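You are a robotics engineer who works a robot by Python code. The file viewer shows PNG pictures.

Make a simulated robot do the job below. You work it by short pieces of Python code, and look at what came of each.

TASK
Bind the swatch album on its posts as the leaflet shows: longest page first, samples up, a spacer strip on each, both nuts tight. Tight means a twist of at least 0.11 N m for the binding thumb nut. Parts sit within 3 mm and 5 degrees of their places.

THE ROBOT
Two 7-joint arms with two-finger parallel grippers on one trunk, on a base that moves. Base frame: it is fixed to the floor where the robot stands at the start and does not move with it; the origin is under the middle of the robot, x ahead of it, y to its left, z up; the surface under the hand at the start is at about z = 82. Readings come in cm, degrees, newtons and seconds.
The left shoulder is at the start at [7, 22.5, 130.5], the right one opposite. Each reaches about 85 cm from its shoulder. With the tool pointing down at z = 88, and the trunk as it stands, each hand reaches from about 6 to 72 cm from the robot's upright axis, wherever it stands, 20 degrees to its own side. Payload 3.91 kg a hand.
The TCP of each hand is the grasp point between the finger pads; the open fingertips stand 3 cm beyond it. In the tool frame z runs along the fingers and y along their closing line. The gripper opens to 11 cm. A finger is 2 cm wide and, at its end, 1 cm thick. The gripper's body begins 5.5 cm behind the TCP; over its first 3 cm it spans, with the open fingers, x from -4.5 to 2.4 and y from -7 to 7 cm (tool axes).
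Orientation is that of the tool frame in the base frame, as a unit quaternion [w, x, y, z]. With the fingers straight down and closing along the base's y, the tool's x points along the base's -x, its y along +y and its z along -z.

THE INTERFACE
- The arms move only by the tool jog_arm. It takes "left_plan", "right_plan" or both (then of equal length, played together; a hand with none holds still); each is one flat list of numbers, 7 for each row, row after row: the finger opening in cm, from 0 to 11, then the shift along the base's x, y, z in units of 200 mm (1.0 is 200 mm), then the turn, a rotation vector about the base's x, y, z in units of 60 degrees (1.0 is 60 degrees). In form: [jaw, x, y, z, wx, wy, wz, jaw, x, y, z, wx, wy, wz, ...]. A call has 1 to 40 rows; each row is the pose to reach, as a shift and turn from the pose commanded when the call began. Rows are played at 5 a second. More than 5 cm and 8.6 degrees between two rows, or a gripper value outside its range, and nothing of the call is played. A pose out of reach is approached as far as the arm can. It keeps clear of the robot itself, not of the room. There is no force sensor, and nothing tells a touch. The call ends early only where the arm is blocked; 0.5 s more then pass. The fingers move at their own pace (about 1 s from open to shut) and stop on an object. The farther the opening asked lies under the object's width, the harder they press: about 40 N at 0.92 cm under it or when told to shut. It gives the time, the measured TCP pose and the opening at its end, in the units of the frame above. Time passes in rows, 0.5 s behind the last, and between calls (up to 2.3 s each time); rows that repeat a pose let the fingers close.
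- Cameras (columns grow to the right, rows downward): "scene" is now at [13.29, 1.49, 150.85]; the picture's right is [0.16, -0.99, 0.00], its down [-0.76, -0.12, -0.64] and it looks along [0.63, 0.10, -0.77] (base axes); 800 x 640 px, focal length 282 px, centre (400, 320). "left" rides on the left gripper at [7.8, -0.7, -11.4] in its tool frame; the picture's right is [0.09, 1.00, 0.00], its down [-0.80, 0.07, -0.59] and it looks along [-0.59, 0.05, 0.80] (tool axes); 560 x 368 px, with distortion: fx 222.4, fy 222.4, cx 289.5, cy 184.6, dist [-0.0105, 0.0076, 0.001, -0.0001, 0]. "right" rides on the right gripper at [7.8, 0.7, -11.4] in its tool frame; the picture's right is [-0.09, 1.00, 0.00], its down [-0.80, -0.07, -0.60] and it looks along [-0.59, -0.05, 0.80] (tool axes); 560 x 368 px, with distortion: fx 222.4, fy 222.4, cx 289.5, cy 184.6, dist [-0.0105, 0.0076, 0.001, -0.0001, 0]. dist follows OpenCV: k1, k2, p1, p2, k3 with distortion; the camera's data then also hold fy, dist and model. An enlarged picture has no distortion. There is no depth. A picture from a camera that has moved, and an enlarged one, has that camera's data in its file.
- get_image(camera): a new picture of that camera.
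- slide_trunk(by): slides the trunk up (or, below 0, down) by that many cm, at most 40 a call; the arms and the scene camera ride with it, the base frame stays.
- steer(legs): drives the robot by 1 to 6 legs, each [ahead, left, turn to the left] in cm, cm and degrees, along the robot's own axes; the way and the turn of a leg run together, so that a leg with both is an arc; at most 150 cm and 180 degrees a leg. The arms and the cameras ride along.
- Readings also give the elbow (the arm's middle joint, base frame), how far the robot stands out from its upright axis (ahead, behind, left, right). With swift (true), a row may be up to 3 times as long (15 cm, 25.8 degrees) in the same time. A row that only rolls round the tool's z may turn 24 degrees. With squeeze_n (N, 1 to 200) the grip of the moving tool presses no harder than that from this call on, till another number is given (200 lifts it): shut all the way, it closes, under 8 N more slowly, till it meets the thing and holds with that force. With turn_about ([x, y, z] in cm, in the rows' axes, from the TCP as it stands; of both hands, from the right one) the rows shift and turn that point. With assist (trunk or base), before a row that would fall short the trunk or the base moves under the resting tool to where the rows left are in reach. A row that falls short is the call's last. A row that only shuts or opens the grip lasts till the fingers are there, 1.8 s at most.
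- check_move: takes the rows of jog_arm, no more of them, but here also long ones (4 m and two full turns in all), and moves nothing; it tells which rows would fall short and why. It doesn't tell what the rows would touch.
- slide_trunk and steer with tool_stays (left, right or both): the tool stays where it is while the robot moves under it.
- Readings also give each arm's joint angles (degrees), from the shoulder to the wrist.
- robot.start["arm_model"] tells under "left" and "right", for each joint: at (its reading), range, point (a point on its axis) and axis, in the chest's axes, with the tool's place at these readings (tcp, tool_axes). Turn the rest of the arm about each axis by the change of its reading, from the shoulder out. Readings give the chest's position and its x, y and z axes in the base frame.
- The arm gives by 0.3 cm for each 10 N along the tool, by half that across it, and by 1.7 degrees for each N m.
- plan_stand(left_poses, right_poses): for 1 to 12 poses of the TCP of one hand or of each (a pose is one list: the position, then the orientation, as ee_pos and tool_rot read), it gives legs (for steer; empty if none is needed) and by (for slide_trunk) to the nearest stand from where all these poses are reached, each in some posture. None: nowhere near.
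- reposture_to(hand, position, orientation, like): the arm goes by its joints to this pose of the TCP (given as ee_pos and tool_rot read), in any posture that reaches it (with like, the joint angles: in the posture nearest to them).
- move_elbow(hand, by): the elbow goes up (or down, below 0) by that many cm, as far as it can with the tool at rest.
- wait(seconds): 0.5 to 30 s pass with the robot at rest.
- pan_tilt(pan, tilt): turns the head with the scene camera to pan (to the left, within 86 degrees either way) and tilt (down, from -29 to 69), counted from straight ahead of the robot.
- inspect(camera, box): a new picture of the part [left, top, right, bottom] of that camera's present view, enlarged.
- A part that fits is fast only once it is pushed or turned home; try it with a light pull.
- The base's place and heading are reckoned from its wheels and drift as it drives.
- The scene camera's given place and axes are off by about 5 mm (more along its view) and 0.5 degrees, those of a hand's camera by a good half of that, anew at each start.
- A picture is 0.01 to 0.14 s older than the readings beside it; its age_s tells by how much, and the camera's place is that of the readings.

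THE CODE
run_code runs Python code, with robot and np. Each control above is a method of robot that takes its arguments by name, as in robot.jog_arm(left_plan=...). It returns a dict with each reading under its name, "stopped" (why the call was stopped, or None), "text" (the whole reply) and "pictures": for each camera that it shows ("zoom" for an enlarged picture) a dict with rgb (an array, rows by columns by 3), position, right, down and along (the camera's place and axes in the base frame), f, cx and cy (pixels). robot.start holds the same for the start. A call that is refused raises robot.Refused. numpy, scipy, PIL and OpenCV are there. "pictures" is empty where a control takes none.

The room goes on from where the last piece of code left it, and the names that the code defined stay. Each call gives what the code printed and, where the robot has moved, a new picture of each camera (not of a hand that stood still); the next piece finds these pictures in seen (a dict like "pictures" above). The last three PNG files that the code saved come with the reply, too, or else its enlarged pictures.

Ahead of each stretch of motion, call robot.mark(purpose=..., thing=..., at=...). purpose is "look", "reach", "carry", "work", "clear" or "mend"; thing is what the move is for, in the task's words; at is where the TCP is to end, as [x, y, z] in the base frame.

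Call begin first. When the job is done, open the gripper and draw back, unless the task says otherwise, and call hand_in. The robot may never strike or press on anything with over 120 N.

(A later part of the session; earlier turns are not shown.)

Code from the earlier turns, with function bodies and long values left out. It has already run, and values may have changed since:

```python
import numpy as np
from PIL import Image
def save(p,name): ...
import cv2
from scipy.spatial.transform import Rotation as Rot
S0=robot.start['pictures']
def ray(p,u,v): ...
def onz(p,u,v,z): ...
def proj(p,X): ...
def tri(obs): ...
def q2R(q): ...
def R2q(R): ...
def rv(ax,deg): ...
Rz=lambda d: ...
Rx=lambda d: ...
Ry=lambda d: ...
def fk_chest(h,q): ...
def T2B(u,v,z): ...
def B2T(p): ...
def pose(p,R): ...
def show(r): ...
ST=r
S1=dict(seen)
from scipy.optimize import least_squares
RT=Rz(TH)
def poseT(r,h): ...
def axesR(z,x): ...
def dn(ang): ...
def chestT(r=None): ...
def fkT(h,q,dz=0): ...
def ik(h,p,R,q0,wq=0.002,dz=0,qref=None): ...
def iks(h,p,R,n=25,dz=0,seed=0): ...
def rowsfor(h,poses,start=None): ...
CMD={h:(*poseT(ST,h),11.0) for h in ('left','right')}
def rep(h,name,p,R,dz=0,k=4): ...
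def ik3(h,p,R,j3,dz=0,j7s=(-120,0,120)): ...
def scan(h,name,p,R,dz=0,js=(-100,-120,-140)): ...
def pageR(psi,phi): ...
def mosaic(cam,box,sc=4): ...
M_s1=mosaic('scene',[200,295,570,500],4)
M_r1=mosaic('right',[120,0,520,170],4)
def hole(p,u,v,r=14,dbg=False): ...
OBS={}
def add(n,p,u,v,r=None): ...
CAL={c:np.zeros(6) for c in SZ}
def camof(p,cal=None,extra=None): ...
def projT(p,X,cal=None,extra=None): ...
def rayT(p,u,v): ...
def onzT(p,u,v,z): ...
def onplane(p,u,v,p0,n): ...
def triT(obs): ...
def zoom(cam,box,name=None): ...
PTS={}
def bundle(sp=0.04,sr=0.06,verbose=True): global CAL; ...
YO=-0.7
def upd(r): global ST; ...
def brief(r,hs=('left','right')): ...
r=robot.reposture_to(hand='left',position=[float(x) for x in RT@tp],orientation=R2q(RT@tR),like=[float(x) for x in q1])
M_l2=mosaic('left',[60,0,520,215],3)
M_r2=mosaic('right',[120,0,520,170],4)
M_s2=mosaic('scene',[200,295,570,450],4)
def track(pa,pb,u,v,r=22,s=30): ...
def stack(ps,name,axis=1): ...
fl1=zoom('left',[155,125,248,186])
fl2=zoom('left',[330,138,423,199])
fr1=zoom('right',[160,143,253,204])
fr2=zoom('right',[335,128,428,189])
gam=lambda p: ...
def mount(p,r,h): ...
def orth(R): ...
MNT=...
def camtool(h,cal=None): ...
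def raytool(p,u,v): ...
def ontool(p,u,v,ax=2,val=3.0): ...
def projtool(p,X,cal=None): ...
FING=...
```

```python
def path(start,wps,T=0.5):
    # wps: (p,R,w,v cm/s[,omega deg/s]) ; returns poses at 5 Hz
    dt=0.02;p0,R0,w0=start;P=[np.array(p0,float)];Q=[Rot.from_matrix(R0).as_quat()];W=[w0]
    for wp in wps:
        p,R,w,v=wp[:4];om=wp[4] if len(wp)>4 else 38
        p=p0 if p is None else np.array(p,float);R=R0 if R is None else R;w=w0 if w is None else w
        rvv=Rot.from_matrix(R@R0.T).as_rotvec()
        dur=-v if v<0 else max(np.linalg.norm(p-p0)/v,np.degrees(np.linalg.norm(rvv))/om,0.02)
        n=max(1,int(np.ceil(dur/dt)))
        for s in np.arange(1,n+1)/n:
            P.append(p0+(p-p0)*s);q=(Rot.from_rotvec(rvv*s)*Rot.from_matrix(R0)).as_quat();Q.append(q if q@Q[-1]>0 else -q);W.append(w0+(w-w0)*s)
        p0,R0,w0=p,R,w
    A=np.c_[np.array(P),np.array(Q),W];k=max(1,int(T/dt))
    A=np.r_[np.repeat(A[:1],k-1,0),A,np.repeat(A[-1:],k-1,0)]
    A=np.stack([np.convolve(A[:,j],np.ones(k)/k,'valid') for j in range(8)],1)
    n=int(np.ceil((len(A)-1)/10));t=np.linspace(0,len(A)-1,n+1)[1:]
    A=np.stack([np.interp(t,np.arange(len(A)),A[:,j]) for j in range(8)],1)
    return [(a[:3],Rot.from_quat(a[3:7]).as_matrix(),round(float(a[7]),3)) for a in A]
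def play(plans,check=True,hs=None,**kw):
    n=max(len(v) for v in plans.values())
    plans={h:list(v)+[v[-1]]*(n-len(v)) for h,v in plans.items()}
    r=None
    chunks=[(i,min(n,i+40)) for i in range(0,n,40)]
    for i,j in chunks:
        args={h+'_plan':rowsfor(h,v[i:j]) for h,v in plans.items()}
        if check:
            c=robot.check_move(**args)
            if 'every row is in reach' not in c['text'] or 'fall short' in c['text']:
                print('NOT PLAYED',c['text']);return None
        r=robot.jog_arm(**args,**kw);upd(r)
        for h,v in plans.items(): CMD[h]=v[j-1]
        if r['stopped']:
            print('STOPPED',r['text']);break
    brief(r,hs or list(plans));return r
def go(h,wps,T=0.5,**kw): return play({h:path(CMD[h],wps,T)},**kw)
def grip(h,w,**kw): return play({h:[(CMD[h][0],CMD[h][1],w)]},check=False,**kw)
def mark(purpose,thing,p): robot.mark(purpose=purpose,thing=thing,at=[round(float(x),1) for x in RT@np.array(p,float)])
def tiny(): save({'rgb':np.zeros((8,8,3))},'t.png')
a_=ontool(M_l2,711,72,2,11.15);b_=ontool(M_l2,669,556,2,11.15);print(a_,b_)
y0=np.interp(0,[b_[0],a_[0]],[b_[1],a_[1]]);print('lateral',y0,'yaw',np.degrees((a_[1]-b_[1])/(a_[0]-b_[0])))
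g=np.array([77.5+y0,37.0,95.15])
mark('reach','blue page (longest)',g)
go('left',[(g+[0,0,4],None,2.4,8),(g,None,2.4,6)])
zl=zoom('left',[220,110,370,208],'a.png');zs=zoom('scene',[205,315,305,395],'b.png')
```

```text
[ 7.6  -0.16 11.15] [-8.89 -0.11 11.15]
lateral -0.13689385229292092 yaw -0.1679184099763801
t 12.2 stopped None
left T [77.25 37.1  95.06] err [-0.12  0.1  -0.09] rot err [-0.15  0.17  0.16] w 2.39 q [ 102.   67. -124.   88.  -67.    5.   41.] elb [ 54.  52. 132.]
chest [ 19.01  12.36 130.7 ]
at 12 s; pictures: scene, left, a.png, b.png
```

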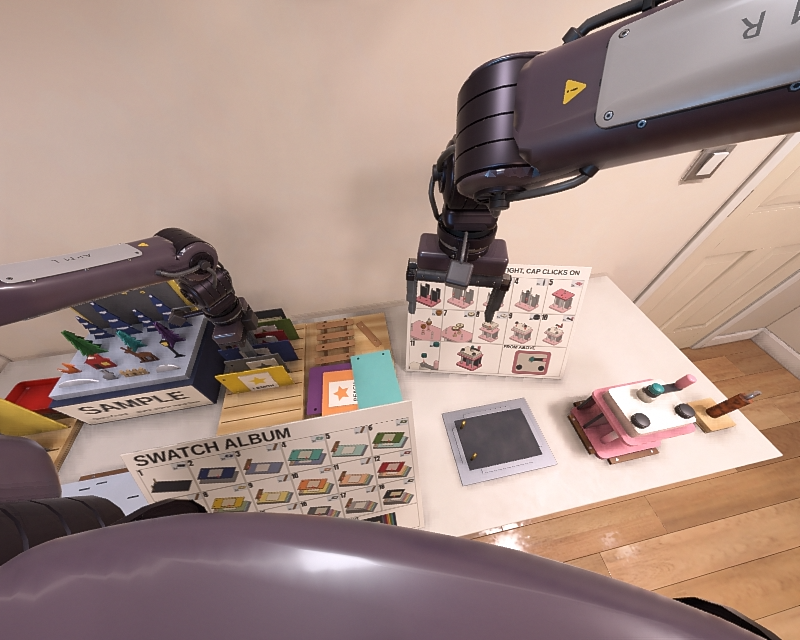

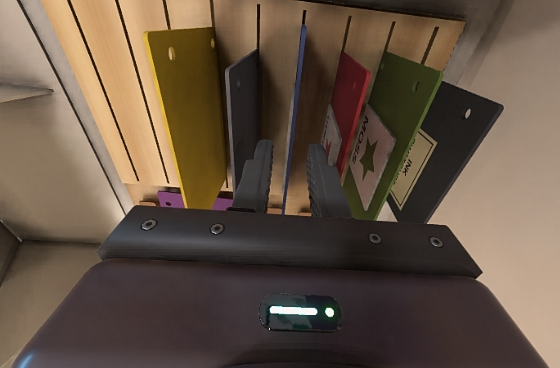

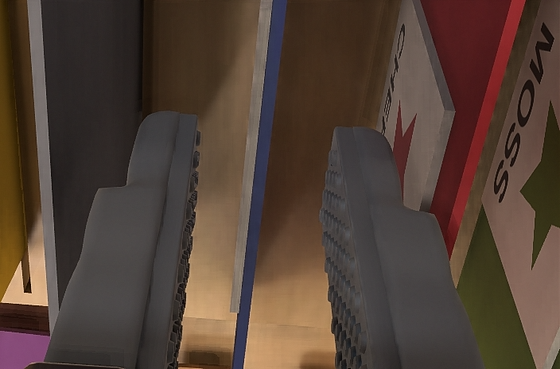

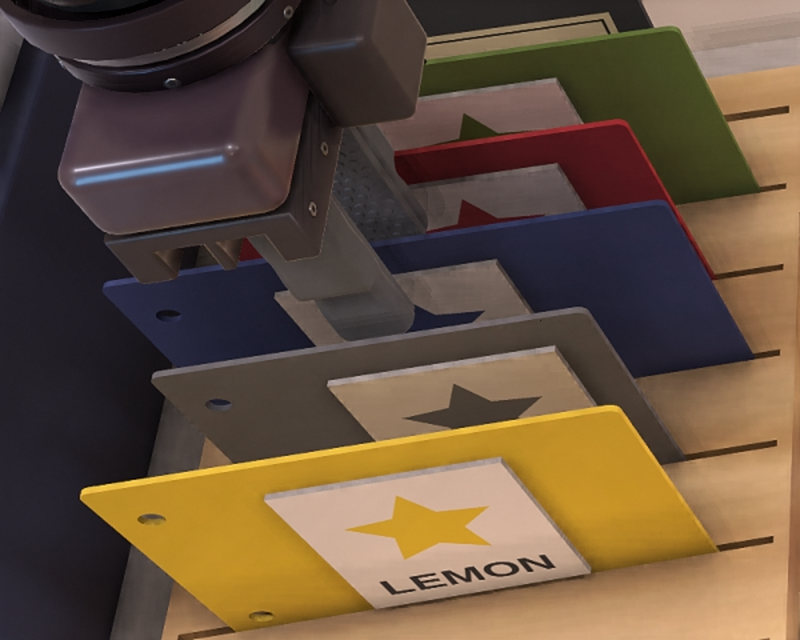

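```python
zl_w24=zl
grip('left',0)
HA,HB,HN=pageR(35,45);HC=np.array([64,-4,109.])
RL_H=axesR(-HB,HA);PL_H=HC+HB*6.9-HN*0.12
RR_H=axesR(-HN,HB)
p0=CMD['left'][0]
mark('carry','blue page (longest)',PL_H)
L=path(CMD['left'],[(p0+[0,0,3.5],None,0,6),(p0+[0,-6,13.5],None,0,16),(PL_H,RL_H,0,18)])
Rr=path(CMD['right'],[([55,-9,119],dn(95),9,15,40),(HC+HN*8,RR_H,8.0,15,40)])
print(len(L),len(Rr))
play({'left':L,'right':Rr})
M_r3=mosaic('right',[100,0,470,215],3);save(M_r3,'a.png');zs=zoom('scene',[380,220,560,364],'b.png')
```

```text
t 13.1 stopped None
left T [77.4  36.99 95.17] err [ 0.04 -0.01  0.02] rot err [-0.22  0.26  0.07] w 0.29 q [ 102.   67. -124.   88.  -68.    6.   41.] elb [ 55.  52. 132.]
chest [ 19.    12.37 130.7 ]
19 20
t 18.5 stopped None
left T [ 68.14  -1.03 113.96] err [0.08 0.12 0.17] rot err [-0.14 -0.12  0.12] w 0.24 q [ 104.   27. -105.   74.  -70.   57.  110.] elb [ 62.  33. 136.]
right T [ 59.3   -7.32 114.63] err [-0.06 -0.07 -0.03] rot err [-0.23  0.17 -0.16] w 7.96 q [ 126.   52. -124.  132.  -31.   -4.  -66.] elb [ 25. -38. 142.]
chest [ 19.08  12.15 130.59]
at 18 s; pictures: scene, right, left, a.png, b.png
```

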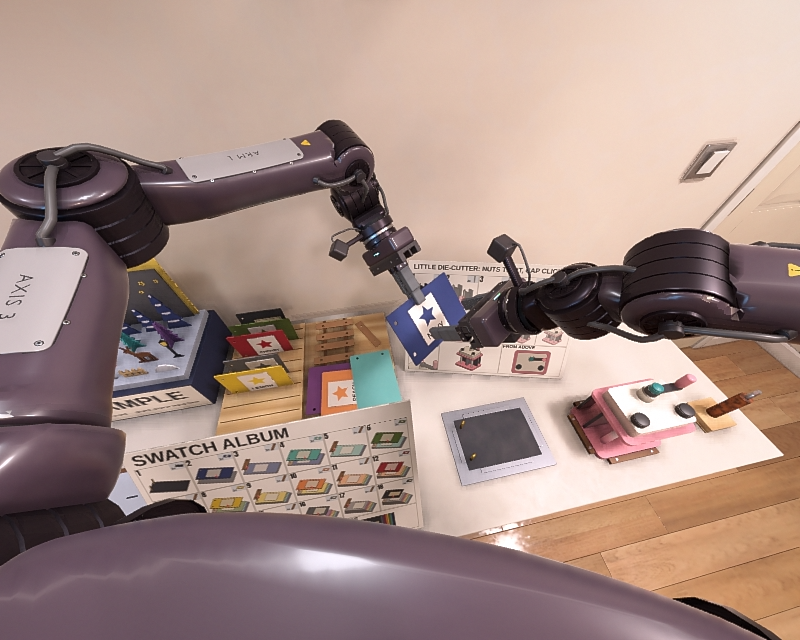

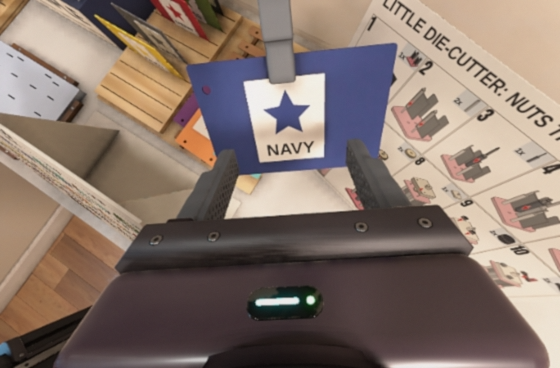

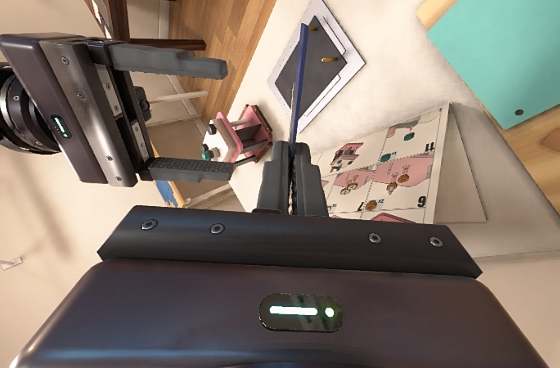

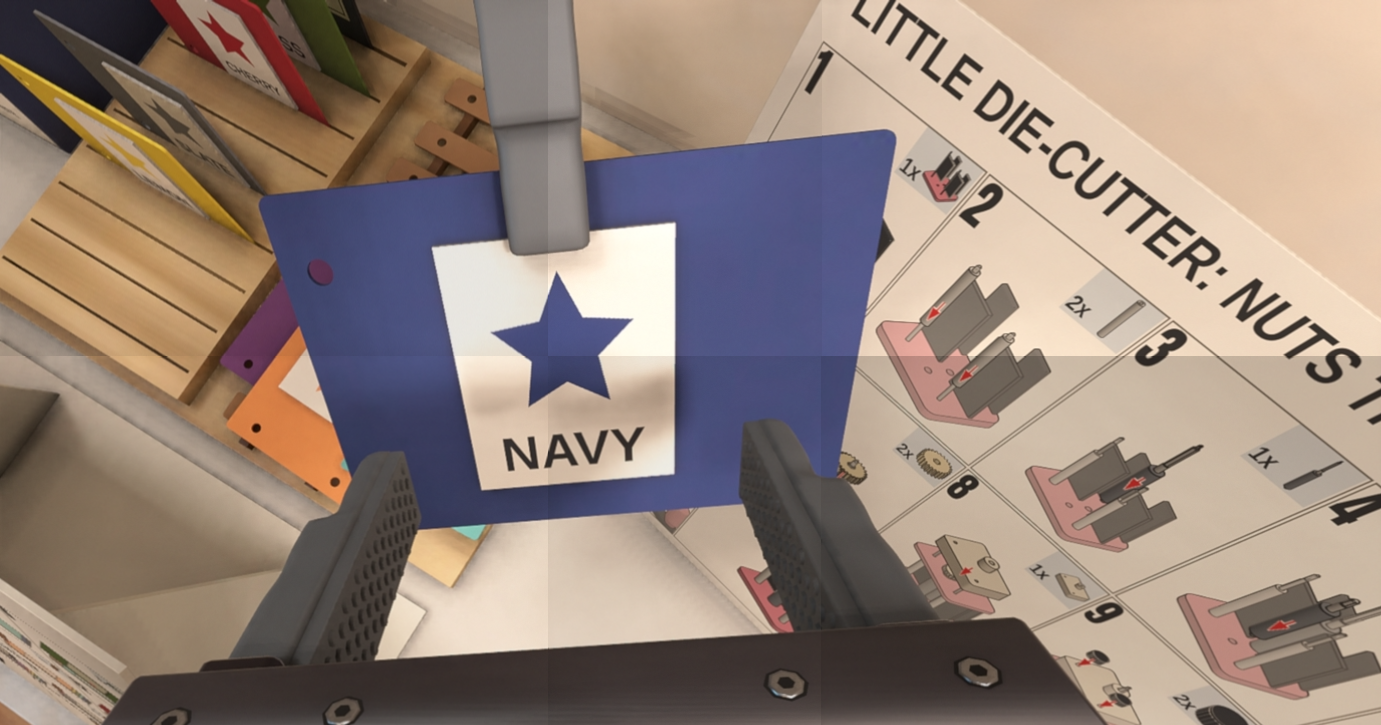

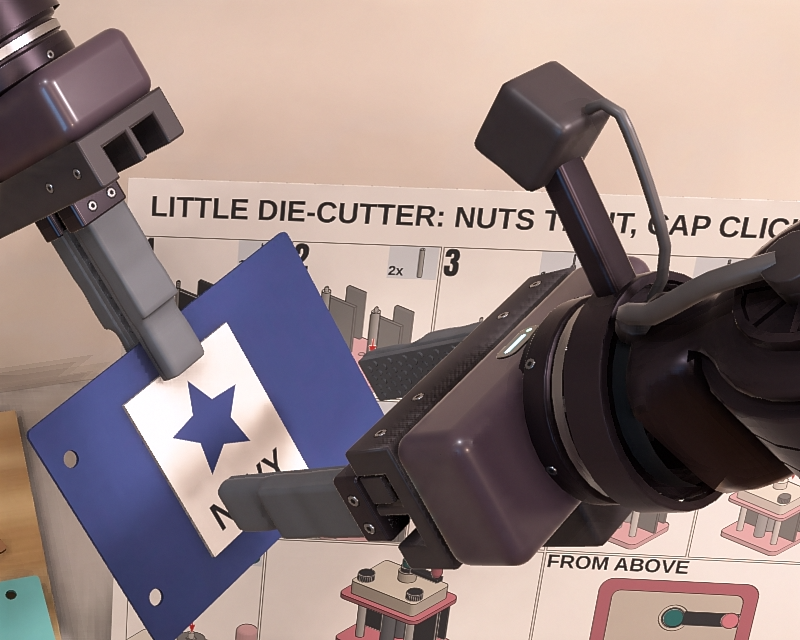

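```python
zs_h=zs
for n,uv in dict(TL=(432,246),TR=(676,223),BR=(675,474),BL=(481,490)).items(): print(n,ontool(M_r3,*uv,2,7.8))
print('hole',ontool(M_r3,*hole(M_r3,320,272,14),2,8.0),'page',ontool(M_r3,258,196,2,8),ontool(M_r3,898,128,2,8),ontool(M_r3,600,513,2,8))
Pr,Rr_=poseT(ST,'right')
for n,a_,b_ in [('TL',(432,246),(122,405)),('TR',(676,223),(228,323)),('BL',(481,490),(212,557)),('h',(320,272),(70,459))]:
    X,e=triT([(M_r3,*a_),(zs_h,*b_)]);print(n,Rr_.T@(X-Pr),e)
zl_h=zoom('left',[170,10,330,200],'a.png')
fl3=zoom('left',[245,125,338,186]);stack([gam(fl3)],'b.png')
```

```text
TL [ 4.51 -3.51  7.8 ]
TR [4.49 3.01 7.8 ]
BR [-3.07  3.02  7.8 ]
BL [-3.11 -3.48  7.8 ]
hole [ 4.09 -6.8   8.  ] page [ 6.06 -7.82  8.  ] [6.11 8.49 8.  ] [-4.51  0.45  8.  ]
TL [ 4.53 -3.56  7.68] [0.02 0.02]
TR [4.53 2.91 7.38] [0.02 0.02]
BL [-3.19 -3.58  7.9 ] [0.02 0.02]
h [ 4.12 -6.82  7.85] [0.01 0.01]
at 18 s; pictures: a.png, b.png
```

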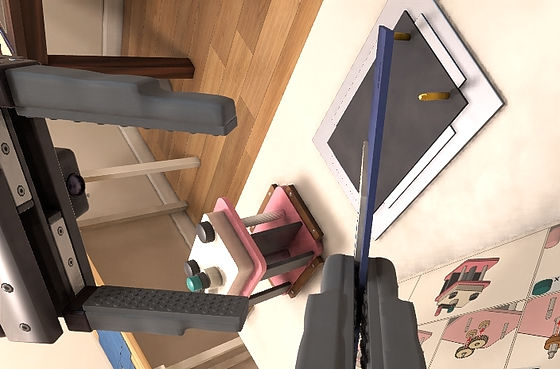

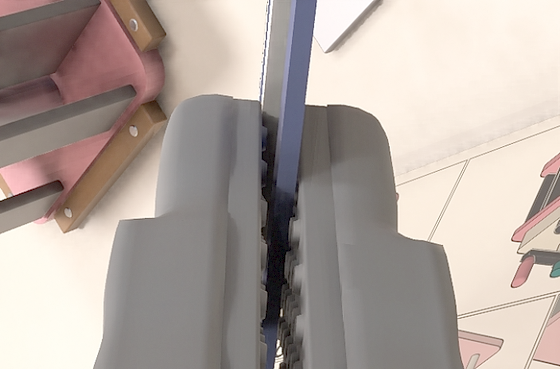

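```python
Pl,Rl_=poseT(ST,'left')
print('left fingertip in right tool',Rr_.T@(Pl+Rl_[:,2]*3-Pr))
zl1_=zoom('left',[255,15,348,76]);zl2_=zoom('left',[255,70,348,131]);stack([gam(zl1_),gam(zl2_)],'a.png',0)
zr_=zoom('right',[235,50,328,111],'b.png')
zs_=zoom('scene',[383,270,483,350],'c.png')
```

```text
left fingertip in right tool [ 4.23 -0.1   8.12]
at 18 s; pictures: a.png, b.png, c.png
```

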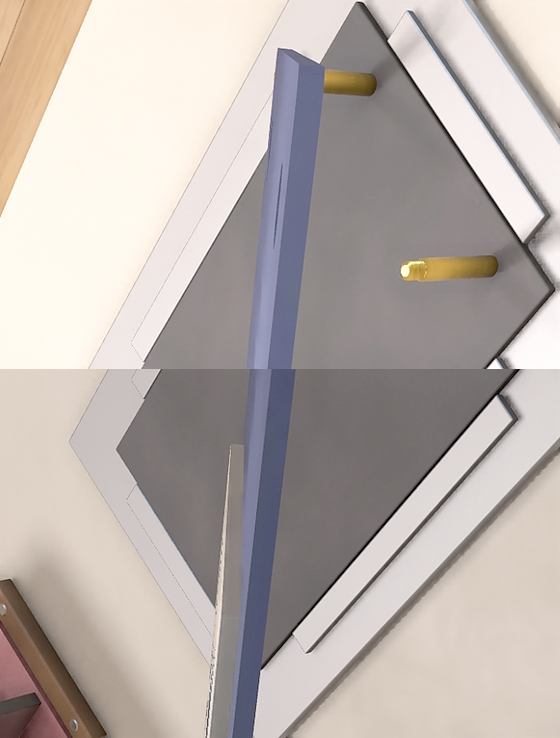

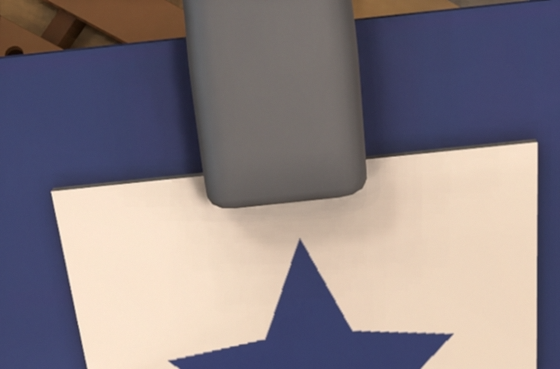

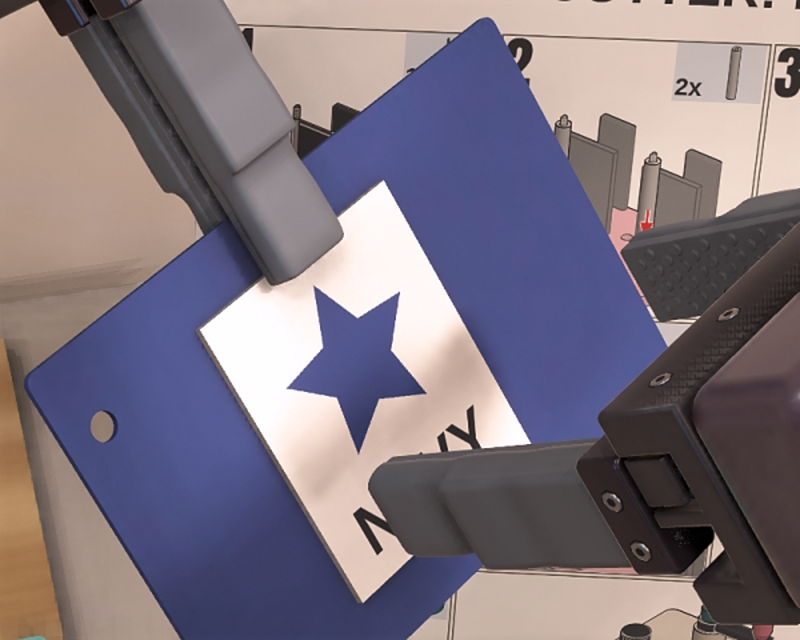

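```python
print('top corner front/back',ontool(zl1_,297,63,2,1.2),ontool(zl1_,324,68,2,1.2),'bottom front',ontool(zl1_,277,48,2,12.0))
print('top edge lower',ontool(zl2_,234,366,2,1.2),ontool(zl2_,256,366,2,1.2))
print('sample top corner',ontool(zl2_,230,76,2,10.3),ontool(zl2_,244,76,2,10.3))
def fitpage(obs,x0,dims0=(3.25,3.8,6.6,3.5)):
    # obs: (pic,frame fn,(name),u,v)
    def model(d): 
        hl,hw,hd,hs=d
        return dict(TL=[hw,-hl,-.2],TR=[hw,hl,-.2],BR=[-hw,hl,-.2],BL=[-hw,-hl,-.2],h1=[hs,-hd,0],h2=[-hs,-hd,0])
    def f(x):
        R=Rot.from_rotvec(x[3:6]).as_matrix();m=model(x[6:10]);r=[]
        for p,n,u,v in obs:
            X=R@np.array(m[n])+x[:3]
            if p['cam']=='right': r.append((projtool(p,X)[0]-(u,v))/p['f']/0.001)
            else: r.append((projT(p,Rr_@(X+x[10:13])+Pr)[0]-(u,v))/p['f']/0.0004)
        r.append([(x[9]-3.51)/0.01]);r.append(x[10:13]/0.15)
        return np.concatenate(r)
    s=least_squares(f,np.r_[x0,0,0,0,dims0,0,0,0]);return s
s=fitpage([(M_r3,'TL',432,246),(M_r3,'TR',676,223),(M_r3,'BR',675,474),(M_r3,'BL',481,490),(M_r3,'h1',*hole(M_r3,320,272,14)),(zr_,'TL',51,190),(zr_,'TR',538,142),(zs_,'TL',199,330),(zs_,'TR',385,180),(zs_,'BL',364,600),(zs_,'h1',*hole(zs_,104,426,18)),(zs_h,'h1',*hole(zs_h,70,459,10)),(zs_h,'h2',*hole(zs_h,154,597,10))],[0.7,-0.2,8])
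print(s.x[:3],np.degrees(s.x[3:6]),s.x[6:],s.fun.round(1));tiny()
```

```text
top corner front/back [ 7.65 -0.03  1.2 ] [7.64 0.18 1.2 ] bottom front [ 7.69  0.26 12.  ]
top edge lower [2.5  0.02 1.2 ] [2.52 0.23 1.2 ]
sample top corner [ 3.27  0.01 10.3 ] [ 3.29  0.22 10.3 ]
[ 0.58 -0.25  8.29] [-0.41  1.66 -0.14] [ 3.3   3.89  6.63  3.5  -0.04  0.29 -0.  ] [-0.2  1.3 -0.1 -0.3 -0.5  0.9  0.9 -1.2 -0.3 -0.8 -0.   0.1  0.6  0.   1.  -1.1 -0.5 -0.3 -1.5  1.3 -0.8  0.1 -0.7  0.4  2.3 -0.3 -1.1 -0.3  1.9
 -0. ]
at 18 s; pictures: t.png
```

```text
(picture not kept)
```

```python
p0,R0,w0=CMD['right']
R1=R0@Ry(1.5);p1=p0+R0@np.array([0.6,-0.25,8.3])-R1[:,2]*3
mark('reach','blue page (longest), by its sample',p1)
go('right',[(p1-R1[:,2]*1.0,R1,7.6,7),(p1,R1,7.6,2.5)])
zl1_=zoom('left',[250,40,343,101]);zl2_=zoom('left',[250,70,348,200]);stack([gam(zl1_),gam(zl2_)],'a.png',1)
zr_=zoom('right',[190,70,390,200],'b.png')
```

```text
t 20.3 stopped None
right T [ 62.43  -4.83 111.16] err [-0.17 -0.15 -0.12] rot err [-0.2   0.08 -0.3 ] w 7.57 q [ 118.   43. -123.  126.  -25.  -10.  -68.] elb [ 30. -36. 140.]
chest [ 19.08  12.14 130.59]
at 20 s; pictures: scene, right, a.png, b.png
```

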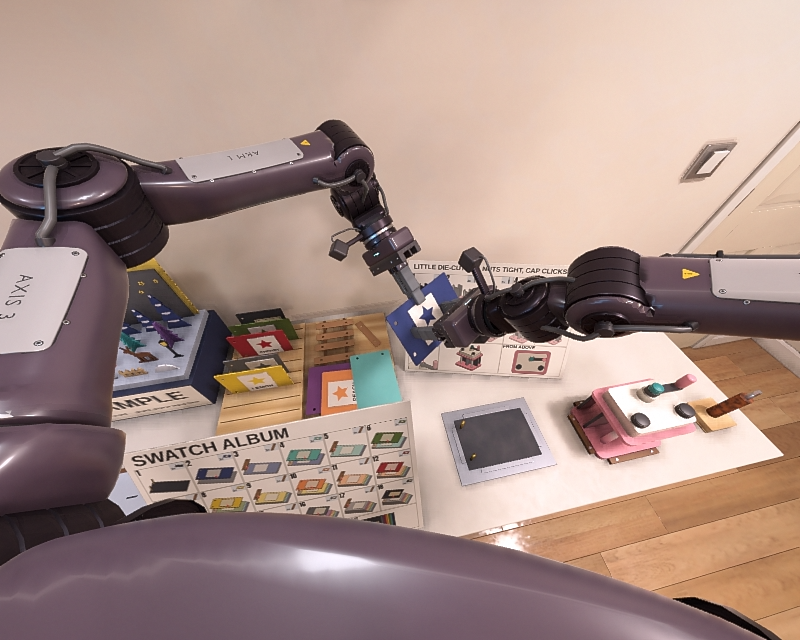

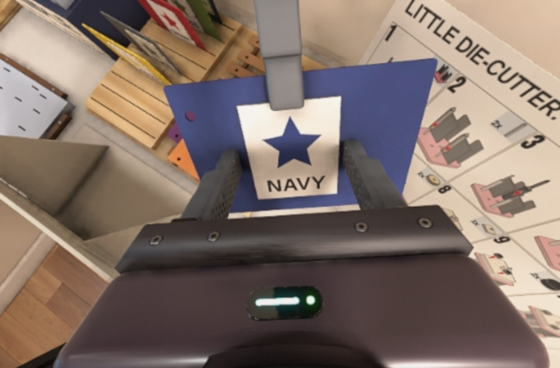

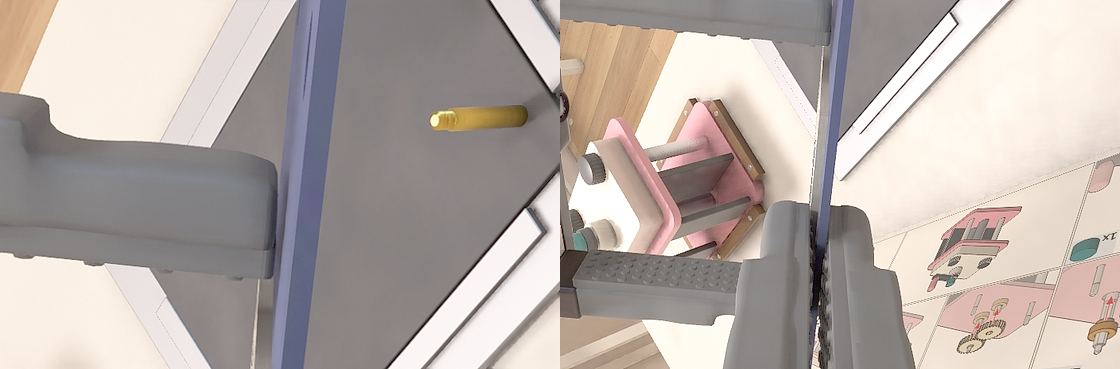

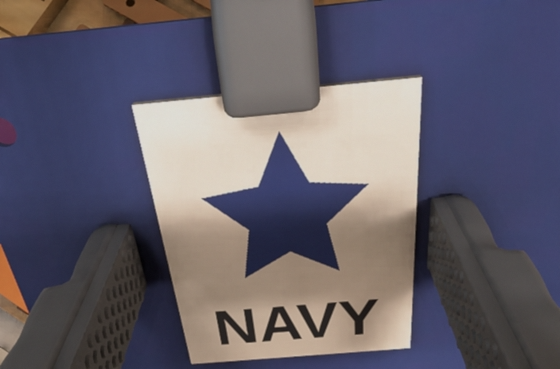

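```python
PM=dict(TL=[3.89,-3.3,-.2],TR=[3.89,3.3,-.2],BR=[-3.89,3.3,-.2],BL=[-3.89,-3.3,-.2],h1=[3.5,-6.63,0],h2=[-3.5,-6.63,0])
def pnp(obs,x0=(0,0,3),model=None):
    model=model or PM
    def f(x):
        R=Rot.from_rotvec(x[3:6]).as_matrix()
        return np.concatenate([(projtool(p,R@np.array(model[n])+x[:3])[0]-(u,v))/p['f']/0.001 for p,n,u,v in obs])
    s=least_squares(f,np.r_[x0,0,0,0]);print('pose in tool',s.x[:3],'deg',np.degrees(s.x[3:6]),'res',np.abs(s.fun).max().round(1));return s.x[:3],Rot.from_rotvec(s.x[3:6]).as_matrix()
pnp([(zr_,'TL',132,104),(zr_,'TR',422,77),(zr_,'BR',411,348),(zr_,'BL',191,364)])
z2=zoom('left',[255,15,348,76],'a.png')
print(ontool(zl1_,274,250,0,4.0),ontool(zl1_,277,175,0,4.6),ontool(zl1_,271,276,0,3.9))
```

```text
pose in tool [0.12 0.13 3.02] deg [ 0.1  -0.36 -0.17] res 0.7
[4.   0.09 7.28] [4.6  0.1  9.02] [3.9  0.04 6.29]
at 20 s; pictures: a.png
```

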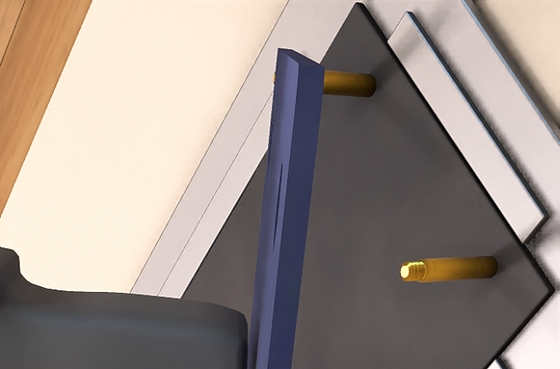

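```python
p0,R0,w0=CMD['right']
p1=p0+R0@np.array([0.0,0.1,0.14])
play({'right':[(p1,R0,7.6),(p1,R0,7.6)]},check=False)
grip('right',0,squeeze_n=14)
z2=zoom('left',[255,15,348,76]);zl1_=zoom('left',[250,40,343,101]);stack([gam(z2),gam(zl1_)],'a.png')
zr_=zoom('right',[190,70,390,200],'b.png')
```

```text
t 20.8 stopped None
right T [ 62.51  -4.79 111.06] err [-0.23 -0.09 -0.12] rot err [-0.14  0.1  -0.16] w 7.57 q [ 118.   43. -124.  125.  -25.  -10.  -68.] elb [ 30. -36. 140.]
chest [ 19.09  12.14 130.59]
t 22.3 stopped None
right T [ 62.47  -4.91 111.07] err [-0.27 -0.2  -0.11] rot err [-0.16  0.36 -0.26] w 6.51 q [ 118.   43. -123.  125.  -25.  -10.  -68.] elb [ 30. -36. 140.]
chest [ 19.09  12.14 130.59]
at 22 s; pictures: scene, right, a.png, b.png
```

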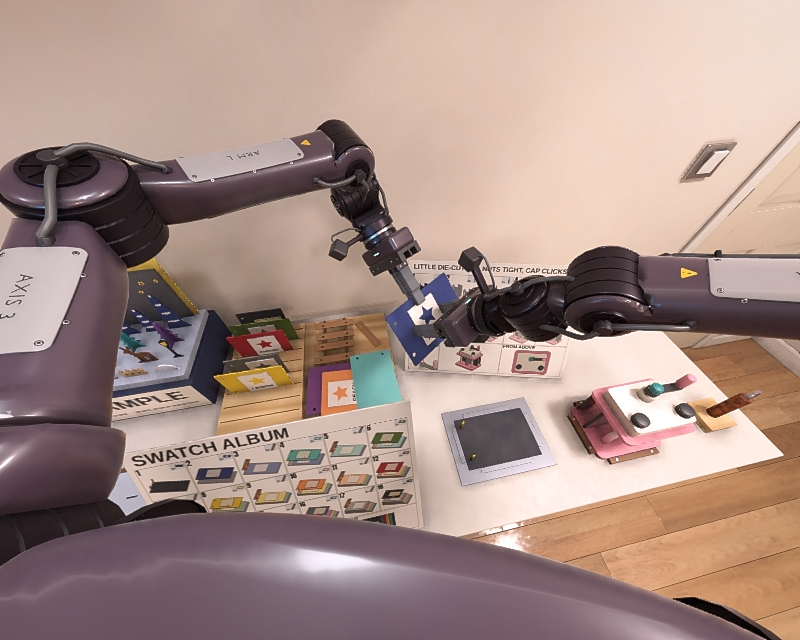

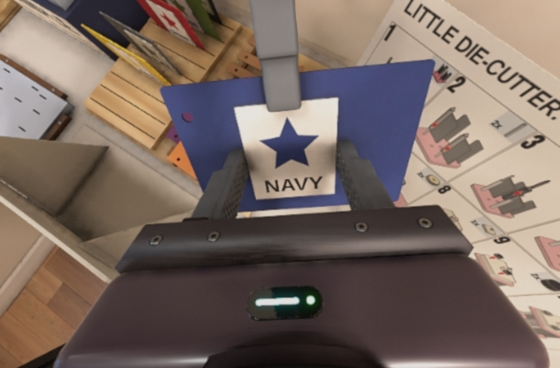

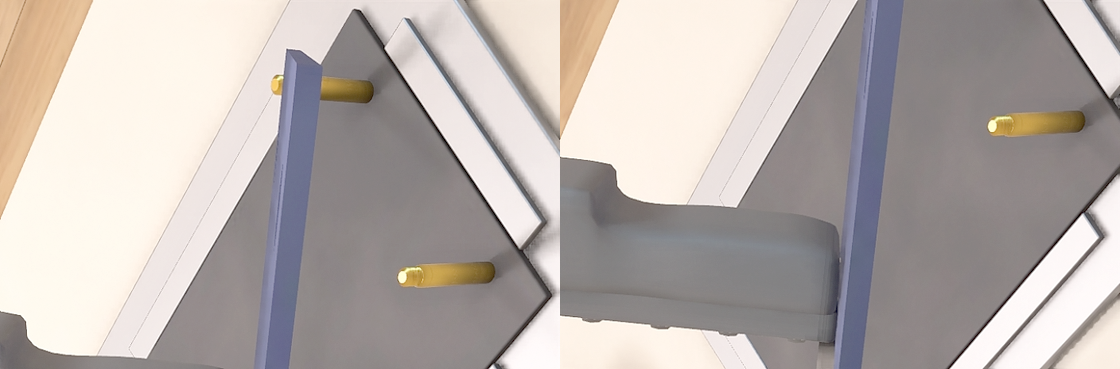

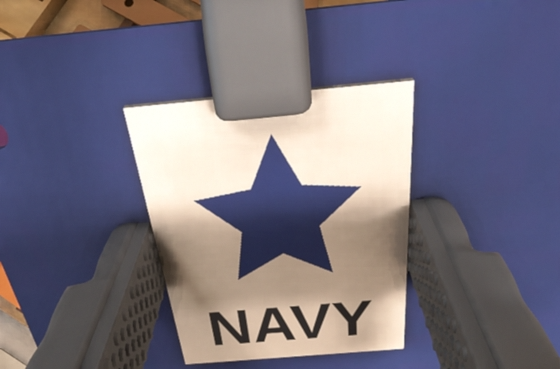

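```python
M_l3=mosaic('left',[262,0,372,130],6)
PB=np.array([47.45,-16.5]);RB=dn(YO)
hov=np.array([PB[0],PB[1]-3.5,92.0])
mark('carry','blue page (longest)',hov)
pl,Rl,_=CMD['left']
grip('left',1.6)
sp4=np.array([76.16,18.36])
L=path(CMD['left'],[(pl+HB*3.5,Rl,2.0,8),([75,14,108],dn(100),3.6,16),([sp4[0],sp4[1],94],dn(90+YO),3.6,14)])
pr,Rr,_=CMD['right']
Rp=path(CMD['right'],[(None,None,0,-0.7),([52,-17,104],dn(10),0,14,32),(hov,RB,0,11)])
print(len(L),len(Rp))
play({'left':L,'right':Rp})
M_r4=mosaic('right',[70,0,440,215],4);save(M_r4,'a.png');save(M_l3,'b.png')
```

```text
t 23.0 stopped None
left T [ 68.1   -1.04 113.99] err [0.04 0.12 0.2 ] rot err [ 0.12 -0.09 -0.09] w 1.66 q [ 104.   27. -105.   74.  -70.   57.  110.] elb [ 62.  33. 137.]
chest [ 19.1   12.14 130.59]
17 21
t 27.8 stopped None
left T [76.02 18.28 93.83] err [-0.14 -0.08 -0.17] rot err [ 0.09  0.07 -0.09] w 3.57 q [ 100.   40. -125.   88.  -61.    8.   67.] elb [ 61.  40. 134.]
right T [ 47.24 -20.06  91.75] err [-0.21 -0.06 -0.25] rot err [-0.2   0.47  0.32] w 6.51 q [  95.   48. -123.  116.  -63.   -9.  -45.] elb [ 30. -38. 132.]
chest [ 18.98  12.12 131.02]
at 28 s; pictures: scene, right, left, a.png, b.png
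```

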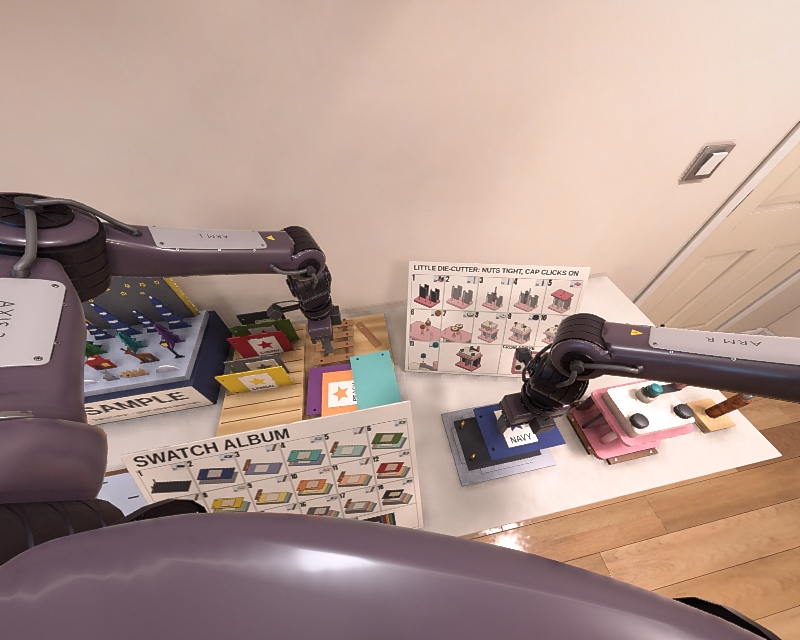

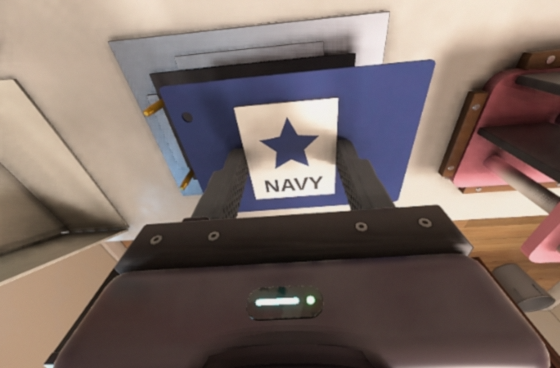

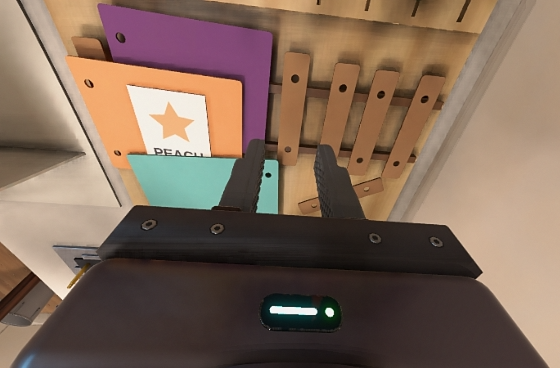

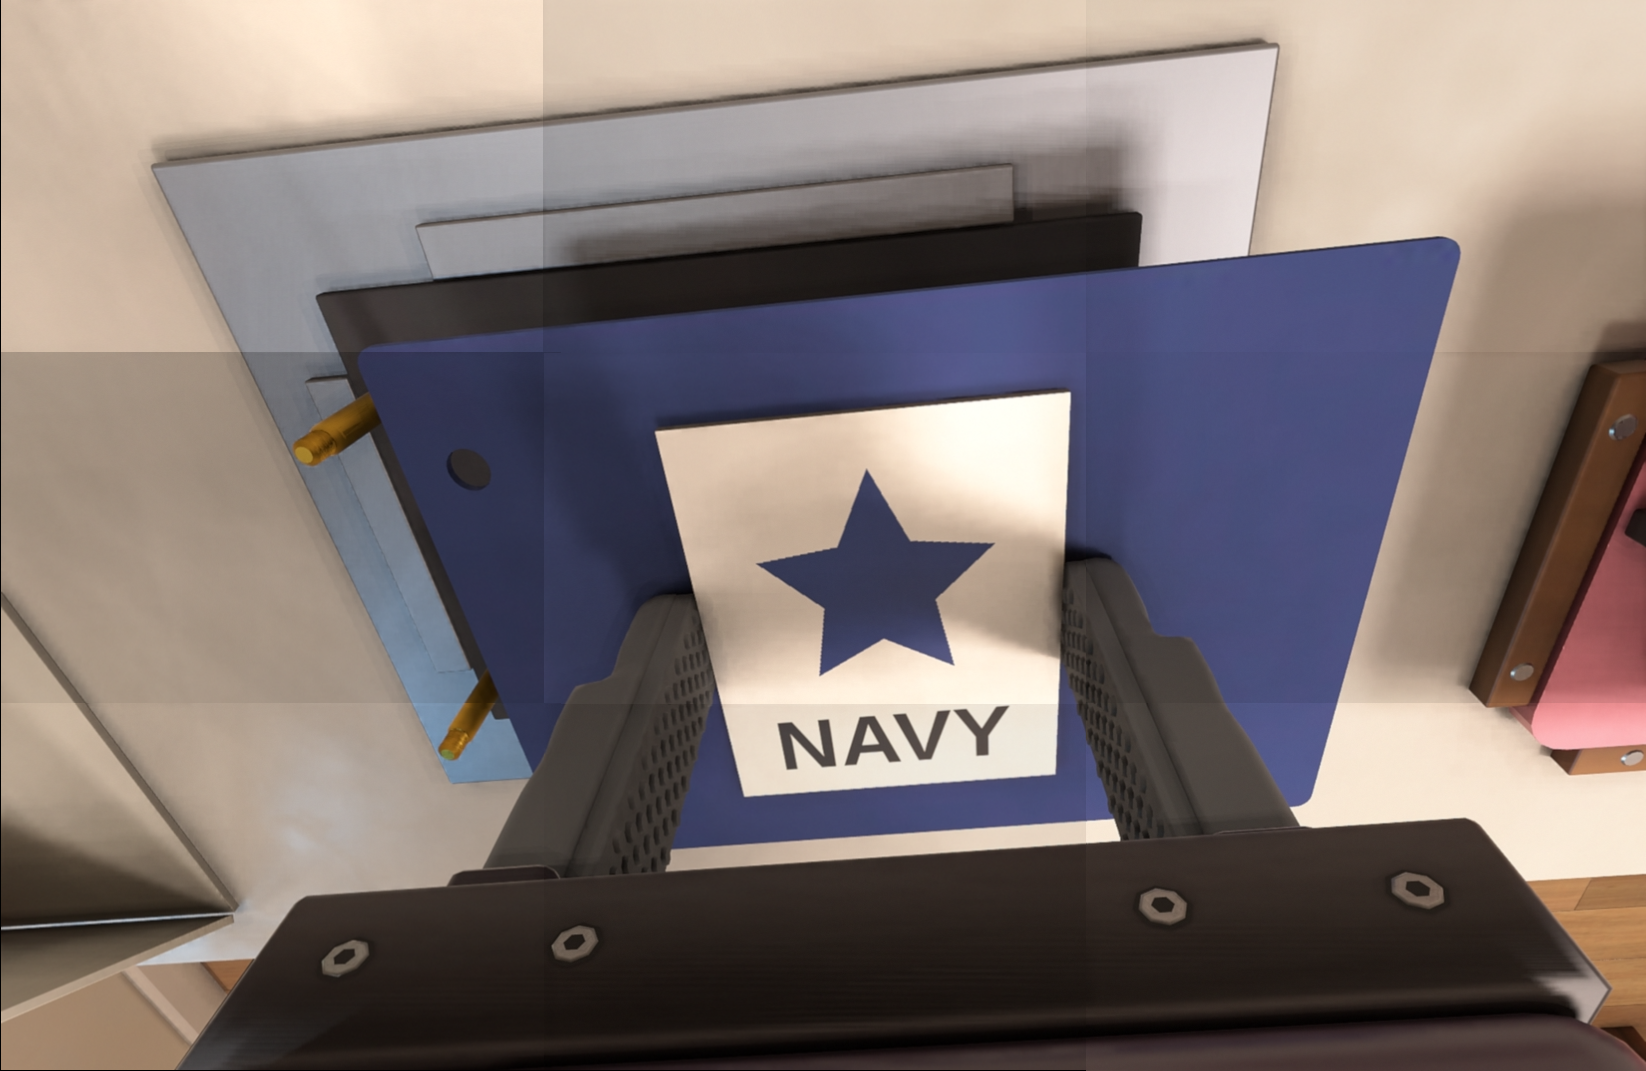

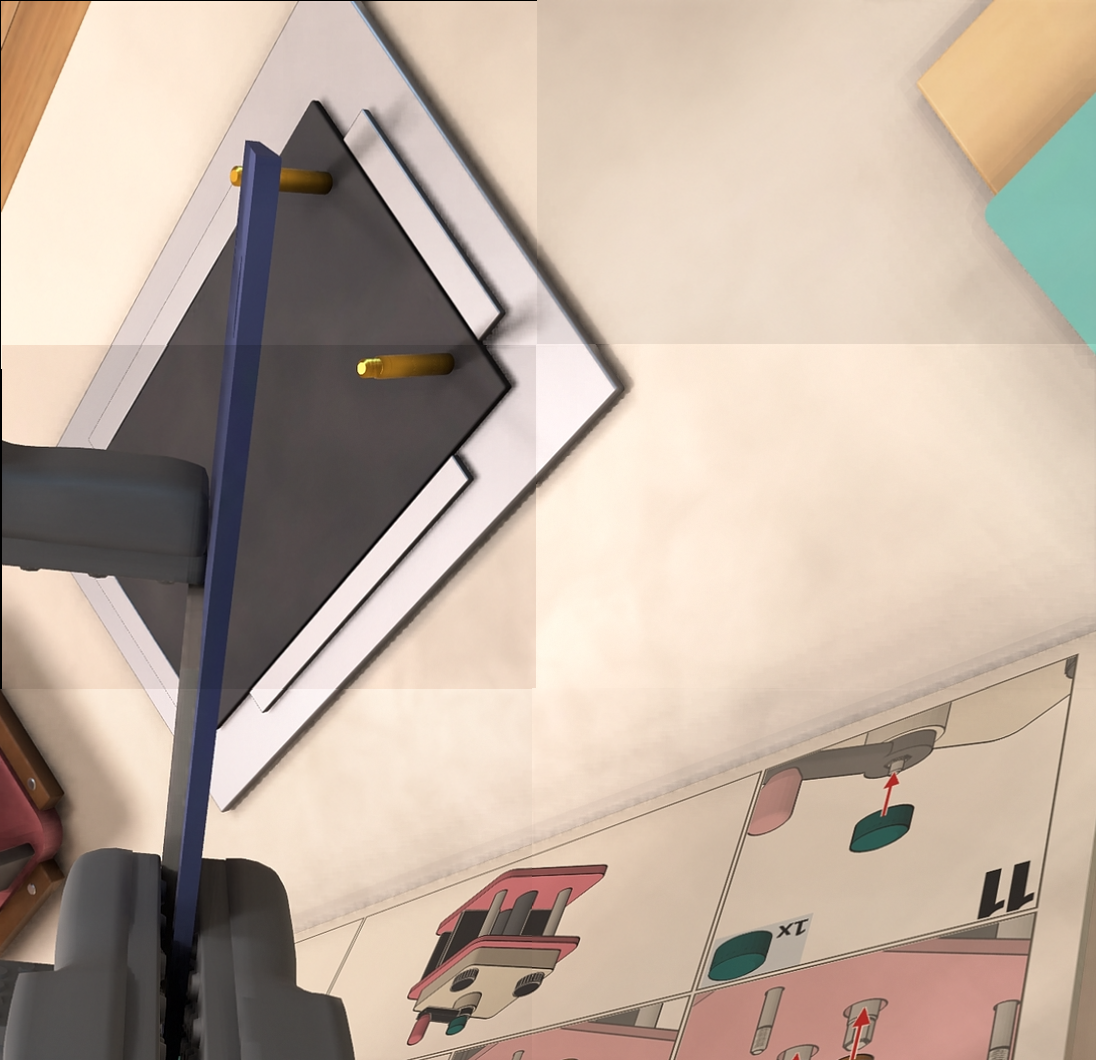

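```python
def sheet(items,name,r=16,sc=5,cols=7,g=0.7):
    T=[]
    for lab,p,u,v in items:
        M=np.array([[sc,0,-(u-r)*sc],[0,sc,-(v-r)*sc]],float)
        im=cv2.warpAffine(np.asarray(p['rgb']),M,(2*r*sc,2*r*sc),flags=cv2.INTER_CUBIC);im=(255*(im/255.)**g).astype(np.uint8)
        c=r*sc
        for d in ((1,0),(-1,0),(0,1),(0,-1)): cv2.line(im,(c+d[0]*4,c+d[1]*4),(c+d[0]*12,c+d[1]*12),(255,0,0),1)
        cv2.putText(im,lab,(2,12),cv2.FONT_HERSHEY_SIMPLEX,0.42,(0,255,0),1);im[-1]=255;im[:,-1]=255;T.append(im)
    while len(T)%cols: T.append(np.zeros_like(T[0]))
    Image.fromarray(np.concatenate([np.concatenate(T[i:i+cols],1) for i in range(0,len(T),cols)],0)).save(name)
M_s3=mosaic('scene',[435,395,565,495],6)
N4=dict(o1=(153,166),o2=(1277,45),c1=(317,297),c2=(1141,213),b1=(416,227),b2=(1012,165),p1t=(304,454),p2t=(448,752),o4=(452,783),c4=(497,718),lb1=(307,381),lb2=(440,672))
N3=dict(o1=(621,389),o2=(226,809),c1=(508,385),c4=(315,101),p1t=(362,368),p2t=(234,177),b1=(469,478),b2=(265,711),lb1=(500,314),lb2=(364,110),trayNR=(918,84))
N1=dict(o1=(969,473),o2=(1300,410),o3=(1433,677),o4=(1052,765),c1=(1019,503),c2=(1285,451),c3=(1373,637),c4=(1080,702),p1t=(1059,507),p2t=(1104,639),b1=(1054,478),b2=(1241,443),lb1=(1011,533),lb2=(1053,673))
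sheet([('r '+n,M_r4,*x) for n,x in N4.items()]+[('l '+n,M_l3,*x) for n,x in N3.items()]+[('s '+n,M_s1,*x) for n,x in N1.items()],'a.png',cols=8)
```

```text
at 28 s; pictures: a.png
```

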